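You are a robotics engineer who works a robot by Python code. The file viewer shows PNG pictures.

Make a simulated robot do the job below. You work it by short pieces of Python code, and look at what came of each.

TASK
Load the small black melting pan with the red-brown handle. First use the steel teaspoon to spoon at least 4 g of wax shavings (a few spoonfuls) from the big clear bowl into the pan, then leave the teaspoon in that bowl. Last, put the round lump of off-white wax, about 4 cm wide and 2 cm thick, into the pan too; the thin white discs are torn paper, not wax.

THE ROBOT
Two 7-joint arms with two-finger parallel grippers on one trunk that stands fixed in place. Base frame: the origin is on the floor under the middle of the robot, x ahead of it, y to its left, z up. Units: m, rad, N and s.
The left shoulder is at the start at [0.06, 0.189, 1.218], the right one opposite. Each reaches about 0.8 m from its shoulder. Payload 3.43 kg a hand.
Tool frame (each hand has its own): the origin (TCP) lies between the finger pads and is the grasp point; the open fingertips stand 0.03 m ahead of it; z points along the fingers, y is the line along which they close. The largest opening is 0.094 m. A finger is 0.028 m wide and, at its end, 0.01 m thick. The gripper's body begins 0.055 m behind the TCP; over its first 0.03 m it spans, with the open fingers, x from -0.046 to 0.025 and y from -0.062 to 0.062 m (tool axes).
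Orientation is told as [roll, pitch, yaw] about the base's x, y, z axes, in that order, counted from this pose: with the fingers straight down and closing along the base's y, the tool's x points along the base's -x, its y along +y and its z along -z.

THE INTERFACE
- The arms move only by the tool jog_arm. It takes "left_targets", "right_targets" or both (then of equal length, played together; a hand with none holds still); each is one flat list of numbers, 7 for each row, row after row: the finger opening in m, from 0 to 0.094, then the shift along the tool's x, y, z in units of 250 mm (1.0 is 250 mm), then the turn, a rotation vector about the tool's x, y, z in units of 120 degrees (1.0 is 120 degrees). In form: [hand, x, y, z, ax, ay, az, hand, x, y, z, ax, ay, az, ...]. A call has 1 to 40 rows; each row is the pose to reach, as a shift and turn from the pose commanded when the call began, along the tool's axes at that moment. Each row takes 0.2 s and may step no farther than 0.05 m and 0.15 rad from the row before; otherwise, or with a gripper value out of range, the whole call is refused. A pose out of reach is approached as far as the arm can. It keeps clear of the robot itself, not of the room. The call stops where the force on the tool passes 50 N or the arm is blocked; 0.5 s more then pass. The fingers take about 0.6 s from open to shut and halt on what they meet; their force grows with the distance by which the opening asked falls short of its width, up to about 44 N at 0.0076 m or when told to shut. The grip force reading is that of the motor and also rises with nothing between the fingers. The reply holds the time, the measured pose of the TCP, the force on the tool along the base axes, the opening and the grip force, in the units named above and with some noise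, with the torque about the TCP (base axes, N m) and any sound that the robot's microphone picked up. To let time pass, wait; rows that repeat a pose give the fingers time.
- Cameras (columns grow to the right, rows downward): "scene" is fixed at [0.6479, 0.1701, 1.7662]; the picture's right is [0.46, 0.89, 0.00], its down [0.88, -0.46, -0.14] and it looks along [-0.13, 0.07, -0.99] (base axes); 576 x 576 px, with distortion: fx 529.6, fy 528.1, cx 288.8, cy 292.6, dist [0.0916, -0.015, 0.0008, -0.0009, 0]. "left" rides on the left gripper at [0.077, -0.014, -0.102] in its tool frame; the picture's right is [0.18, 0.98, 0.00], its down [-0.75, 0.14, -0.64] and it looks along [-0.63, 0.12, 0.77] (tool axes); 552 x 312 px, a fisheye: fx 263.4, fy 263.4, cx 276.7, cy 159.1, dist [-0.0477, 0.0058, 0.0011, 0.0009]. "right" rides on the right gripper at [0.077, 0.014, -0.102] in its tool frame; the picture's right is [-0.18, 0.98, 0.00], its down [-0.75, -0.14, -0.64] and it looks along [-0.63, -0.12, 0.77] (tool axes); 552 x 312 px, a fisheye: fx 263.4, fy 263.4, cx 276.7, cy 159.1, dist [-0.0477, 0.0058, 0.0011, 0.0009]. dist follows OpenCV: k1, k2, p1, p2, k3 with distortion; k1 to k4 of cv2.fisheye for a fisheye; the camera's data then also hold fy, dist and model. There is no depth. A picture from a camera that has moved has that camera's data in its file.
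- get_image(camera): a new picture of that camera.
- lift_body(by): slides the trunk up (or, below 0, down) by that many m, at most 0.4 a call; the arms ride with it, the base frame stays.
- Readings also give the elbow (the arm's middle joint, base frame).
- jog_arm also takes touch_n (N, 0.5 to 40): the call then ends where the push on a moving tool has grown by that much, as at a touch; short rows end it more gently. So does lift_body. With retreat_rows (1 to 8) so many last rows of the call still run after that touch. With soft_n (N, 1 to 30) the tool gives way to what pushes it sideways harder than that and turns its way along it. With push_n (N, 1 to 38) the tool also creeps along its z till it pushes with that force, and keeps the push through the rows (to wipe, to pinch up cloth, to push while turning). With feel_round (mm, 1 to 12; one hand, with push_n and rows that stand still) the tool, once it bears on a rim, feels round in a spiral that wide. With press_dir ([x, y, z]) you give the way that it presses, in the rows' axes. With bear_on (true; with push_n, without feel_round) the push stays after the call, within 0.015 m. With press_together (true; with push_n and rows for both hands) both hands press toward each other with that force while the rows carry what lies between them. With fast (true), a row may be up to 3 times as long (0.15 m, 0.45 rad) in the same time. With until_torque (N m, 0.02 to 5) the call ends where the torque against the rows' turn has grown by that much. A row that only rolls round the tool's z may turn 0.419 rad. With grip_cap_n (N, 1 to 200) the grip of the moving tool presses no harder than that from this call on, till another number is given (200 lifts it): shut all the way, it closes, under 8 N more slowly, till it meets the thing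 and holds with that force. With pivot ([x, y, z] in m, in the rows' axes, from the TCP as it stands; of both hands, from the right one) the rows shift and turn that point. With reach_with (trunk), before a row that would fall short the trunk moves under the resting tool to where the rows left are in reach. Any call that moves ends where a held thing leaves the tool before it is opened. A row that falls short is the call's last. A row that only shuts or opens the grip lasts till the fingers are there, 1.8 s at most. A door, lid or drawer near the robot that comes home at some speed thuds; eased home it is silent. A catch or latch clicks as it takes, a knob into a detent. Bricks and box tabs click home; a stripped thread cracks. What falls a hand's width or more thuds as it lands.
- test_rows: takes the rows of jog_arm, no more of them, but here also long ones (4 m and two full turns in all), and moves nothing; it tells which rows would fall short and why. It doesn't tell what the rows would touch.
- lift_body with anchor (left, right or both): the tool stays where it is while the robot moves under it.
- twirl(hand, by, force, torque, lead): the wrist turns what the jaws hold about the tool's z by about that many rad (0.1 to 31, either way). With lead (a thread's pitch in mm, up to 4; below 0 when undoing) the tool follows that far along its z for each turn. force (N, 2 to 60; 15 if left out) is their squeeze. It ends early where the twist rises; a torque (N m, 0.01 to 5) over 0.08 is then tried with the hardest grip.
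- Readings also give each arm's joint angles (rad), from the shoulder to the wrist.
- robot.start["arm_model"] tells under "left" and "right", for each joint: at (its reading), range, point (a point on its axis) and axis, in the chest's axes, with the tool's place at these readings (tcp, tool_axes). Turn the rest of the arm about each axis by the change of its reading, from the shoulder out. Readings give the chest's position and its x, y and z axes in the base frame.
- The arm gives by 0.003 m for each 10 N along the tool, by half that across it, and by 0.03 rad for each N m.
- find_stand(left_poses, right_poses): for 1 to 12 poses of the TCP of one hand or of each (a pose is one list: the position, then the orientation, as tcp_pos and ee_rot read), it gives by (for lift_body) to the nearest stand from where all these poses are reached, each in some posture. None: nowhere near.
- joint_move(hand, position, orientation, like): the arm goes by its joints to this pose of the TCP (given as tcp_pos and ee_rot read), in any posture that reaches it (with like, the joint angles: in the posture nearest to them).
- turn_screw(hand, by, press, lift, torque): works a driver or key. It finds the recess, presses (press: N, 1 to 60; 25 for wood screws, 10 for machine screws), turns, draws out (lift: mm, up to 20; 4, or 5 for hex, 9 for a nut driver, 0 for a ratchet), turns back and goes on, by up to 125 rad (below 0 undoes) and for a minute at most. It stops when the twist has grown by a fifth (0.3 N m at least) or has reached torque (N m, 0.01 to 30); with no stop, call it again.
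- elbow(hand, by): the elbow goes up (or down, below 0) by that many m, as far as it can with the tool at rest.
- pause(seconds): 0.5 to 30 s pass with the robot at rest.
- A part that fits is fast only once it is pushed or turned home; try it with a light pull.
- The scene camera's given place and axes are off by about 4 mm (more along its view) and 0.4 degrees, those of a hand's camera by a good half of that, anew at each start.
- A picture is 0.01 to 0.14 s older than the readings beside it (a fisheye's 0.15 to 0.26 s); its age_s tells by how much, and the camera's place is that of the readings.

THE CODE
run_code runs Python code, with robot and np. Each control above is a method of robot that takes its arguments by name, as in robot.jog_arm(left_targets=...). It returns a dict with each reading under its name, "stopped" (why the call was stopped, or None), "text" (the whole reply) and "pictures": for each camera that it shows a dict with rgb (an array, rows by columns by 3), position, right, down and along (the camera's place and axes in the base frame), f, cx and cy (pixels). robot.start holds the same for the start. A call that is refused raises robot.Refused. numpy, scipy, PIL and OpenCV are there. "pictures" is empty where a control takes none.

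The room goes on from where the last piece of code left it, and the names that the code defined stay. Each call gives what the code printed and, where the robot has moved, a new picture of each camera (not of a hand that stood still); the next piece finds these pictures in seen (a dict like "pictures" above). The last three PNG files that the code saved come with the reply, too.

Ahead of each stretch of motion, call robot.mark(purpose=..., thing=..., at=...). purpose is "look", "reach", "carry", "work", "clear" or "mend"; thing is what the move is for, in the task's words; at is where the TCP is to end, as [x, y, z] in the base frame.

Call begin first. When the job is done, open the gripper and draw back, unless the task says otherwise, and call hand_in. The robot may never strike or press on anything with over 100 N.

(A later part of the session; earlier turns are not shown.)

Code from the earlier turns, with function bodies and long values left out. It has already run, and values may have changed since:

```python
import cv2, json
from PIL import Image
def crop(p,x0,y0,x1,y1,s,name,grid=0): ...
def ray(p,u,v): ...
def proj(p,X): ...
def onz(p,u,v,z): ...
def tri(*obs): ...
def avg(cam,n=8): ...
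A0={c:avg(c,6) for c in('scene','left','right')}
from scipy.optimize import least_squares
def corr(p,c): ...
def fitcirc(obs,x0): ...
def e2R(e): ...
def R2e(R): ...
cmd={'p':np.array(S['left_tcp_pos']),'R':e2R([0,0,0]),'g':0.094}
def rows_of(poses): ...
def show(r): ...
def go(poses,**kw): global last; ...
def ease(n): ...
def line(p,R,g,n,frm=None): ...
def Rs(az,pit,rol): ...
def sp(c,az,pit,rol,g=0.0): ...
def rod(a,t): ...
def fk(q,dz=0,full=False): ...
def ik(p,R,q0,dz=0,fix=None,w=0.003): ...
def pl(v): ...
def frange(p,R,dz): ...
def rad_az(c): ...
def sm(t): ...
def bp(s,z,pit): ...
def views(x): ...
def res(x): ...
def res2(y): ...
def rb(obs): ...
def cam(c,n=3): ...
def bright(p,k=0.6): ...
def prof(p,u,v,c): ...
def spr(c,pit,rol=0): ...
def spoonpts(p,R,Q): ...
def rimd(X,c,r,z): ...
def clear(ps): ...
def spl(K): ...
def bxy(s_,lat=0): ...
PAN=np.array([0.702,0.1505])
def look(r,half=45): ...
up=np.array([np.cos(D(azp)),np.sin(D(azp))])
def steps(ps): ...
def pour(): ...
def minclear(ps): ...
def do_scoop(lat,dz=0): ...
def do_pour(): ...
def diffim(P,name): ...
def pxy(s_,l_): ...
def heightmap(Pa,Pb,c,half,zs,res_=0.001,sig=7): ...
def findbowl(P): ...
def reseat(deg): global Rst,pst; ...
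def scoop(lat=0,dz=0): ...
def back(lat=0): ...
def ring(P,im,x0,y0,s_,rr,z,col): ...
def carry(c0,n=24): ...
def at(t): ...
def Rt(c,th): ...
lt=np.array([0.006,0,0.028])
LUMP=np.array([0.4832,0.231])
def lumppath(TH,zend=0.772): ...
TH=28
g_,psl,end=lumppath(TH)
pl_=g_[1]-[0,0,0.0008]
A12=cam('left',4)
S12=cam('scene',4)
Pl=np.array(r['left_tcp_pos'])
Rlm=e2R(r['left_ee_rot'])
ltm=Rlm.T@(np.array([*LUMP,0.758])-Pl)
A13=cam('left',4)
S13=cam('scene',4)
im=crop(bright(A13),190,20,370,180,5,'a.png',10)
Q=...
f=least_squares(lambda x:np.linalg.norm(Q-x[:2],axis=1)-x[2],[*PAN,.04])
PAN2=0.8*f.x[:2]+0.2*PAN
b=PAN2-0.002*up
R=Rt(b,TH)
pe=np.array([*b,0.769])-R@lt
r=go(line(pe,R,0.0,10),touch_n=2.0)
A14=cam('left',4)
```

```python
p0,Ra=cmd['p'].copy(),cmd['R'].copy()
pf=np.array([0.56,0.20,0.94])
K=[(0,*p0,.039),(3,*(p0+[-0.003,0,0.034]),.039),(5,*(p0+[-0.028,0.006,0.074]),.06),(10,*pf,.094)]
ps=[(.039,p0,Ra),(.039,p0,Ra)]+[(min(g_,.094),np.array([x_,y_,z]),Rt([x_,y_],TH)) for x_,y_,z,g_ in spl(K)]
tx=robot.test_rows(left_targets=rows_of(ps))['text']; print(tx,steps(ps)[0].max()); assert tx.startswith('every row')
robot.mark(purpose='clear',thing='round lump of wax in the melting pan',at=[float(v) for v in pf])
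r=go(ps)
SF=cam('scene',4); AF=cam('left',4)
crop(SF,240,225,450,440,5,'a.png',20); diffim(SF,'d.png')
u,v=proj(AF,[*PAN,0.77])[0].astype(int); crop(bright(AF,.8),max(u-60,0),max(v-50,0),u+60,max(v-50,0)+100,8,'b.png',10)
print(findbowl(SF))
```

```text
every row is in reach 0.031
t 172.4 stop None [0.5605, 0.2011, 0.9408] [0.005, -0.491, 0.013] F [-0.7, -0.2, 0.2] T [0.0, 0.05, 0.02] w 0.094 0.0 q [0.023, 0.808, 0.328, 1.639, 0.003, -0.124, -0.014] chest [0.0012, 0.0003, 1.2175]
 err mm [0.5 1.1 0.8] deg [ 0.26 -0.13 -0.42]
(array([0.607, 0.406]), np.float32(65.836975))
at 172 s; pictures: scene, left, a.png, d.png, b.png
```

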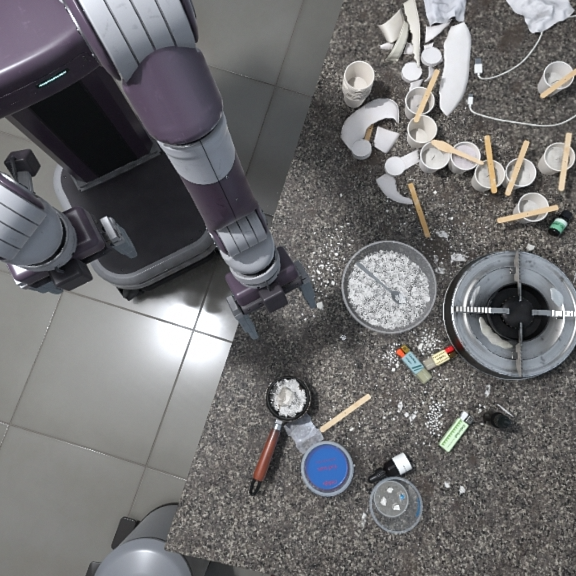

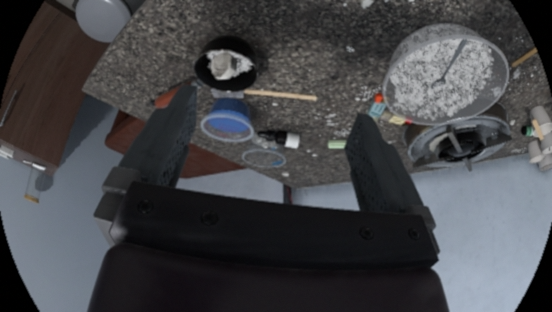

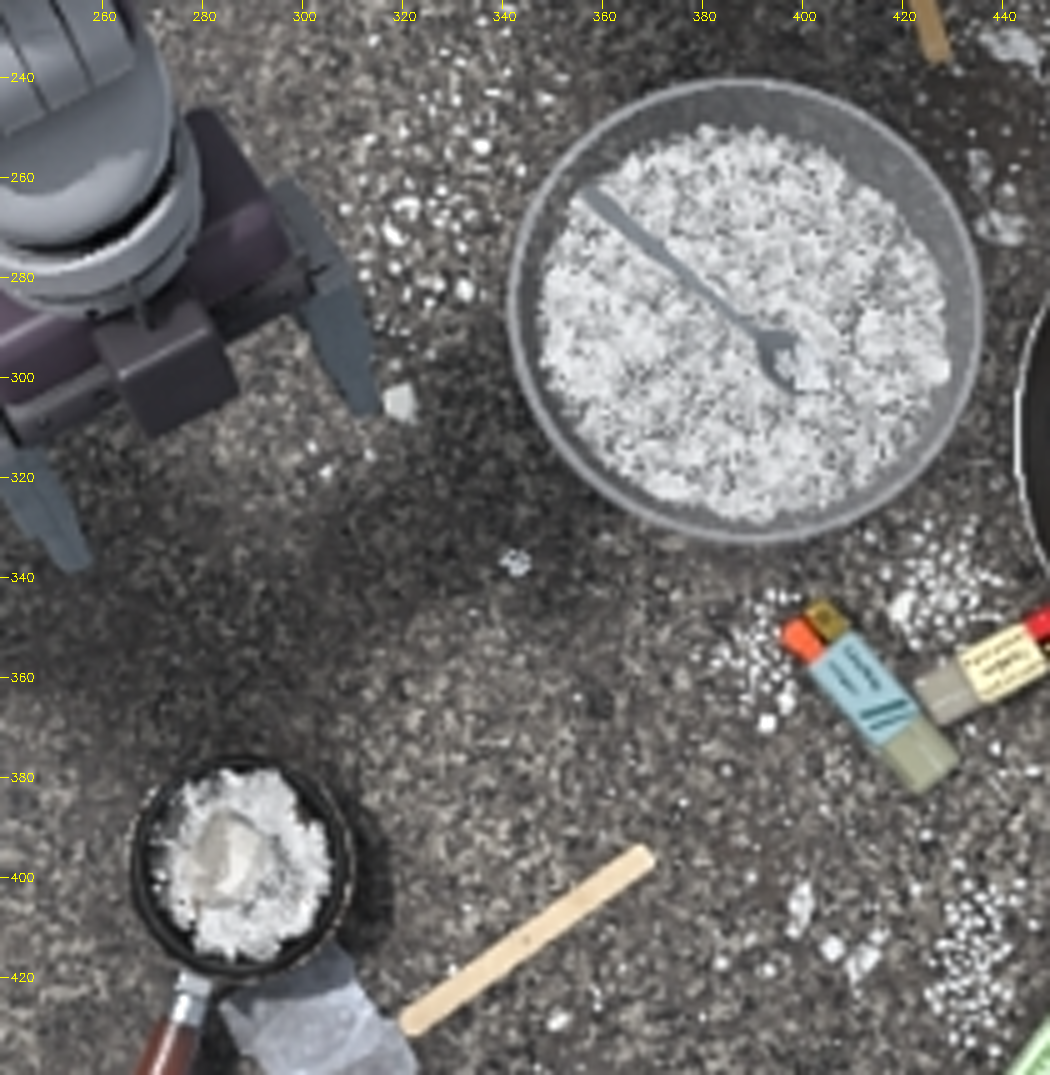

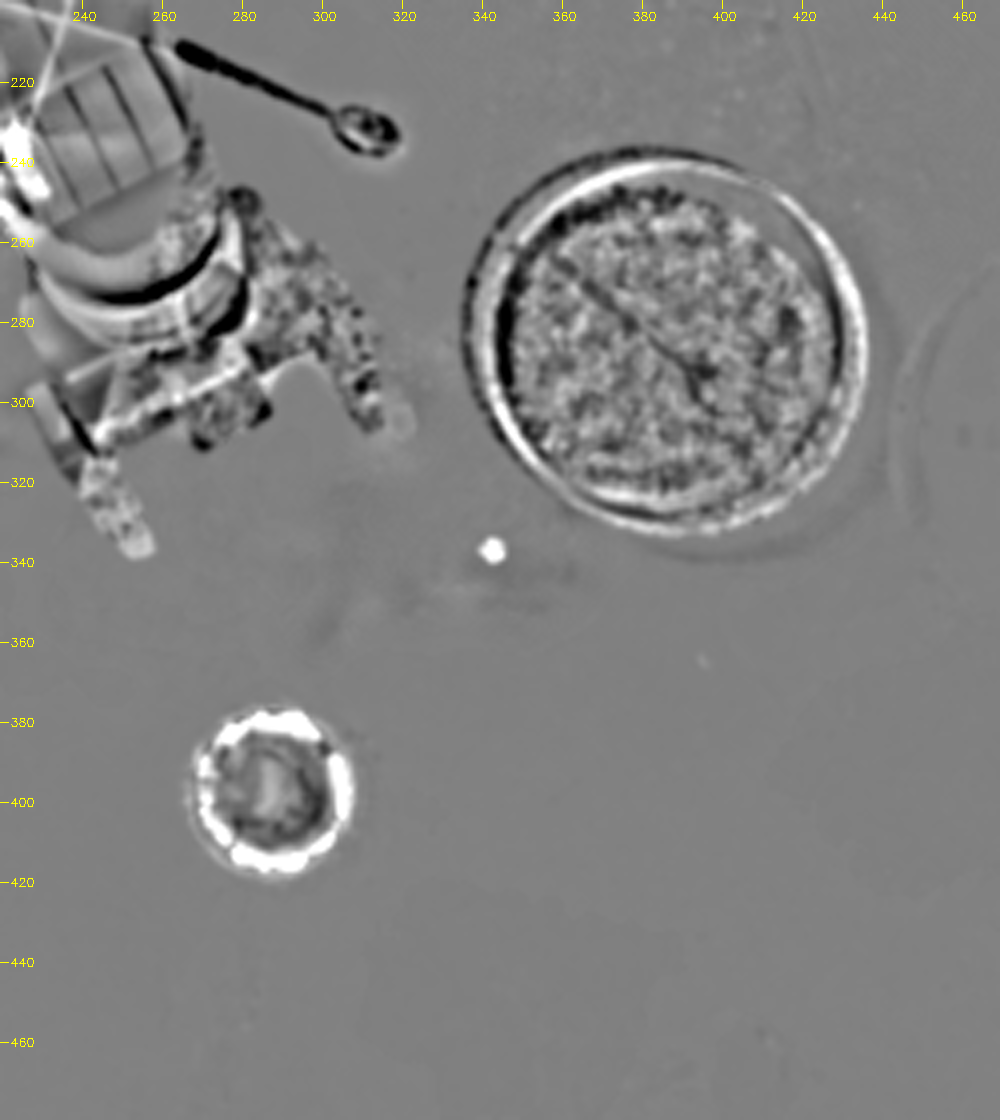

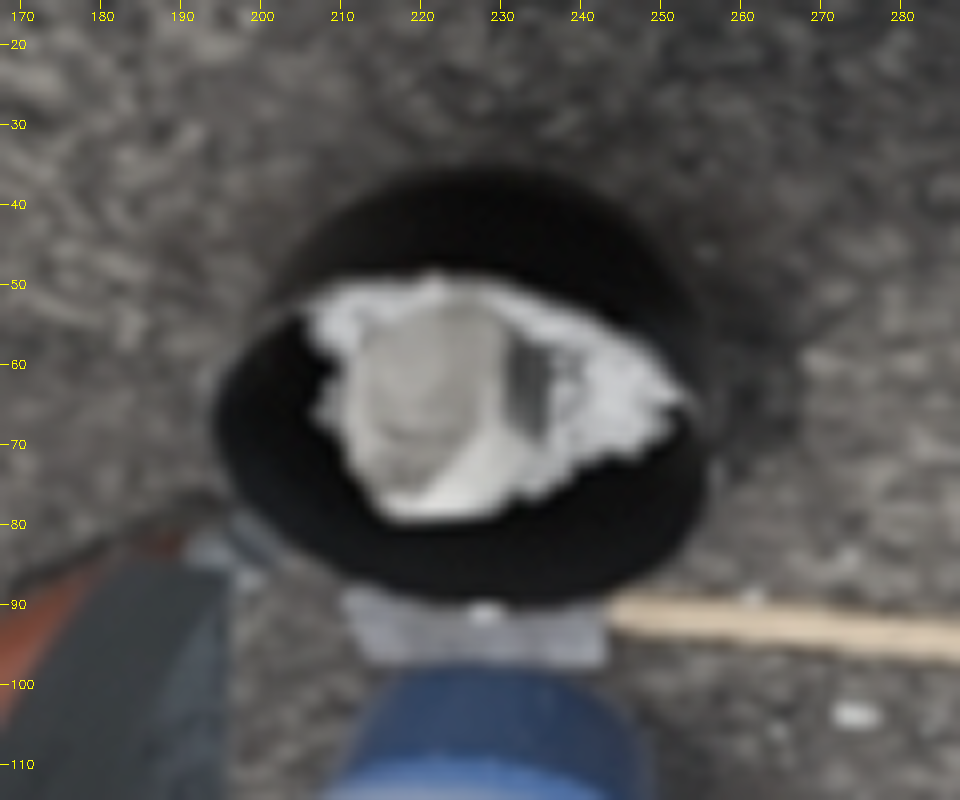

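```python
print('lump centre',tri((SF,285,396.5),(AF,222.5,66)))
robot.pause(seconds=1.0)
SG=cam('scene',4); AG=cam('left',4)
Image.fromarray(np.hstack([crop(bright(p,.8),185,30,265,100,8,'b.png',10) for p in(AF,AG)])).save('b.png')
a_=cv2.GaussianBlur(SG['rgb'].astype(np.float32).mean(2),(0,0),0.8); b_=cv2.GaussianBlur(A0['scene']['rgb'].astype(np.float32).mean(2),(0,0),0.8)
d=np.log(a_+8)-np.log(b_+8); d-=cv2.medianBlur(np.clip(d*100+128,0,255).astype(np.uint8),15).astype(np.float32)/100-1.28
crop(np.dstack([np.clip(128+d*200,0,255).astype(np.uint8)]*3),0,0,576,576,2,'d.png',40)
```

```text
lump centre (array([0.6973, 0.1453, 0.7768]), [0.0013, 0.0013])
at 173 s; pictures: scene, b.png, d.png
```

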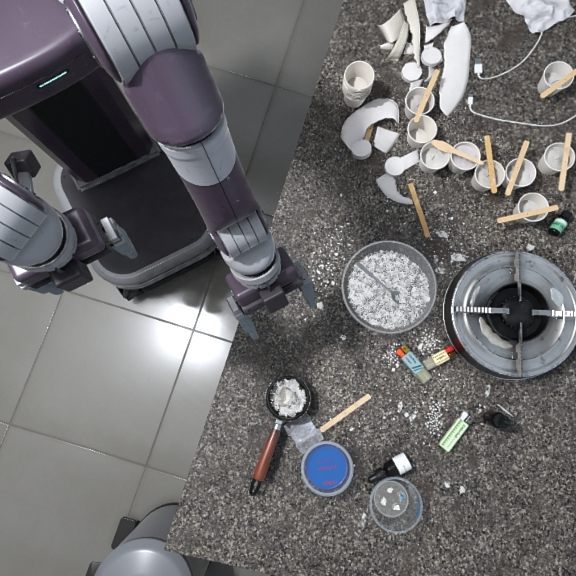

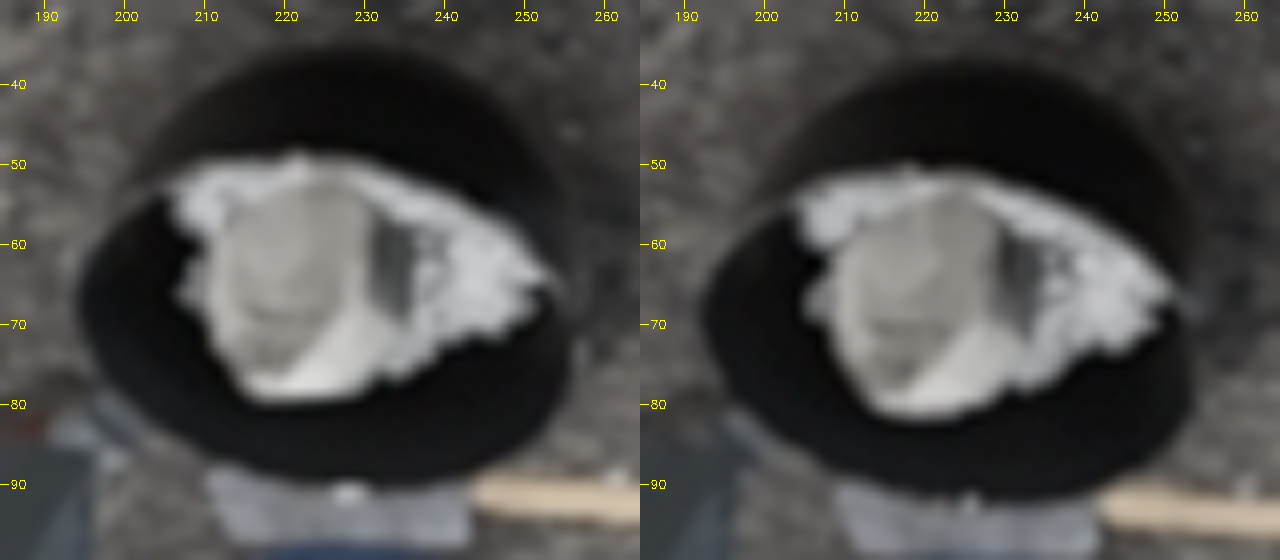

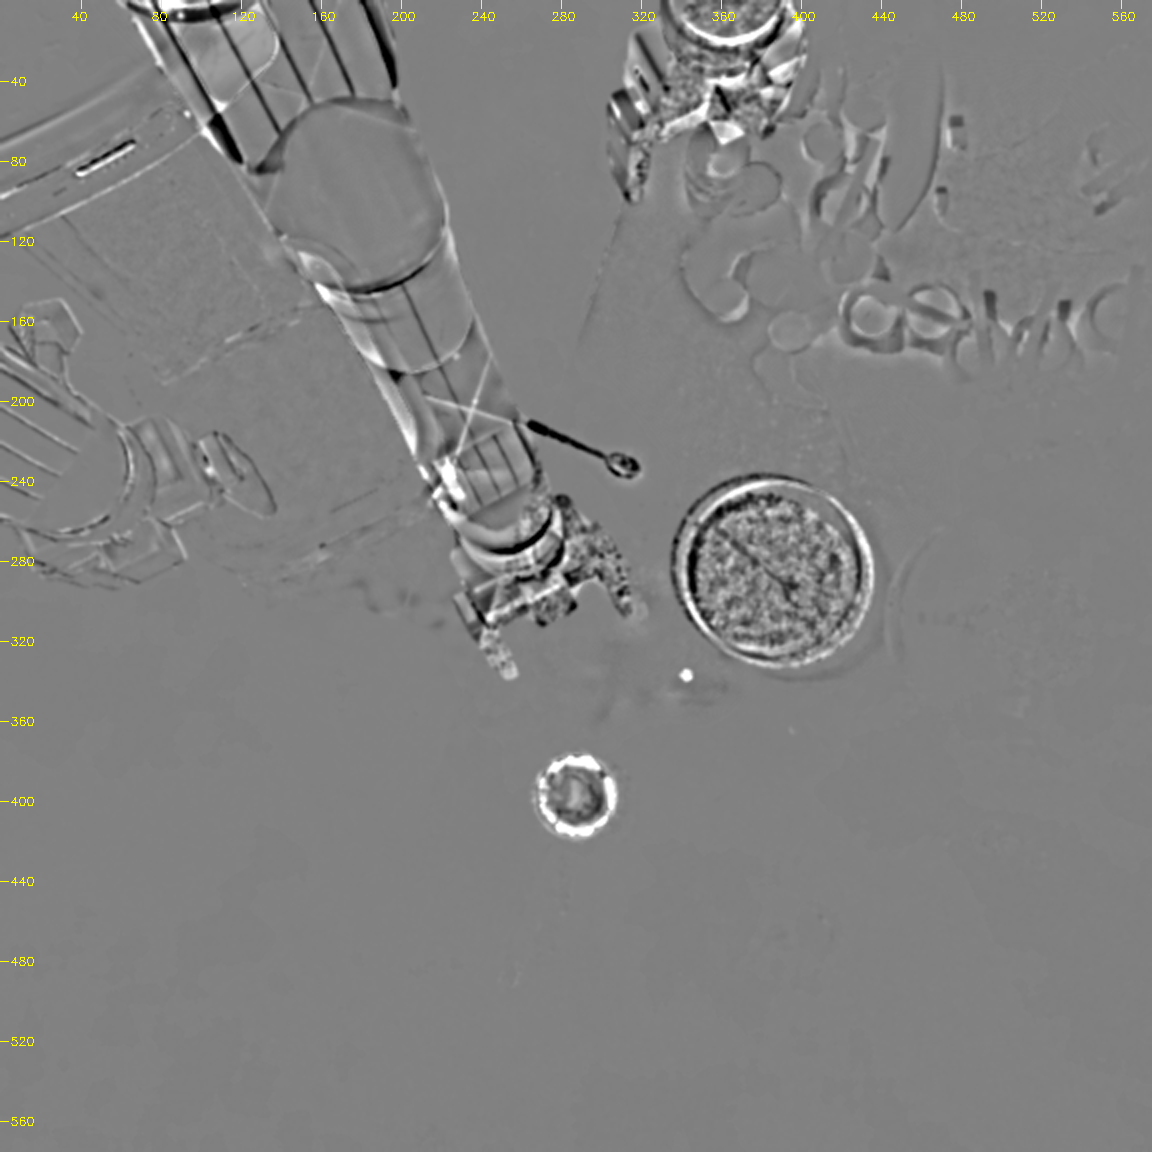

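Request:
hand_in()

```text
Handed in.
```

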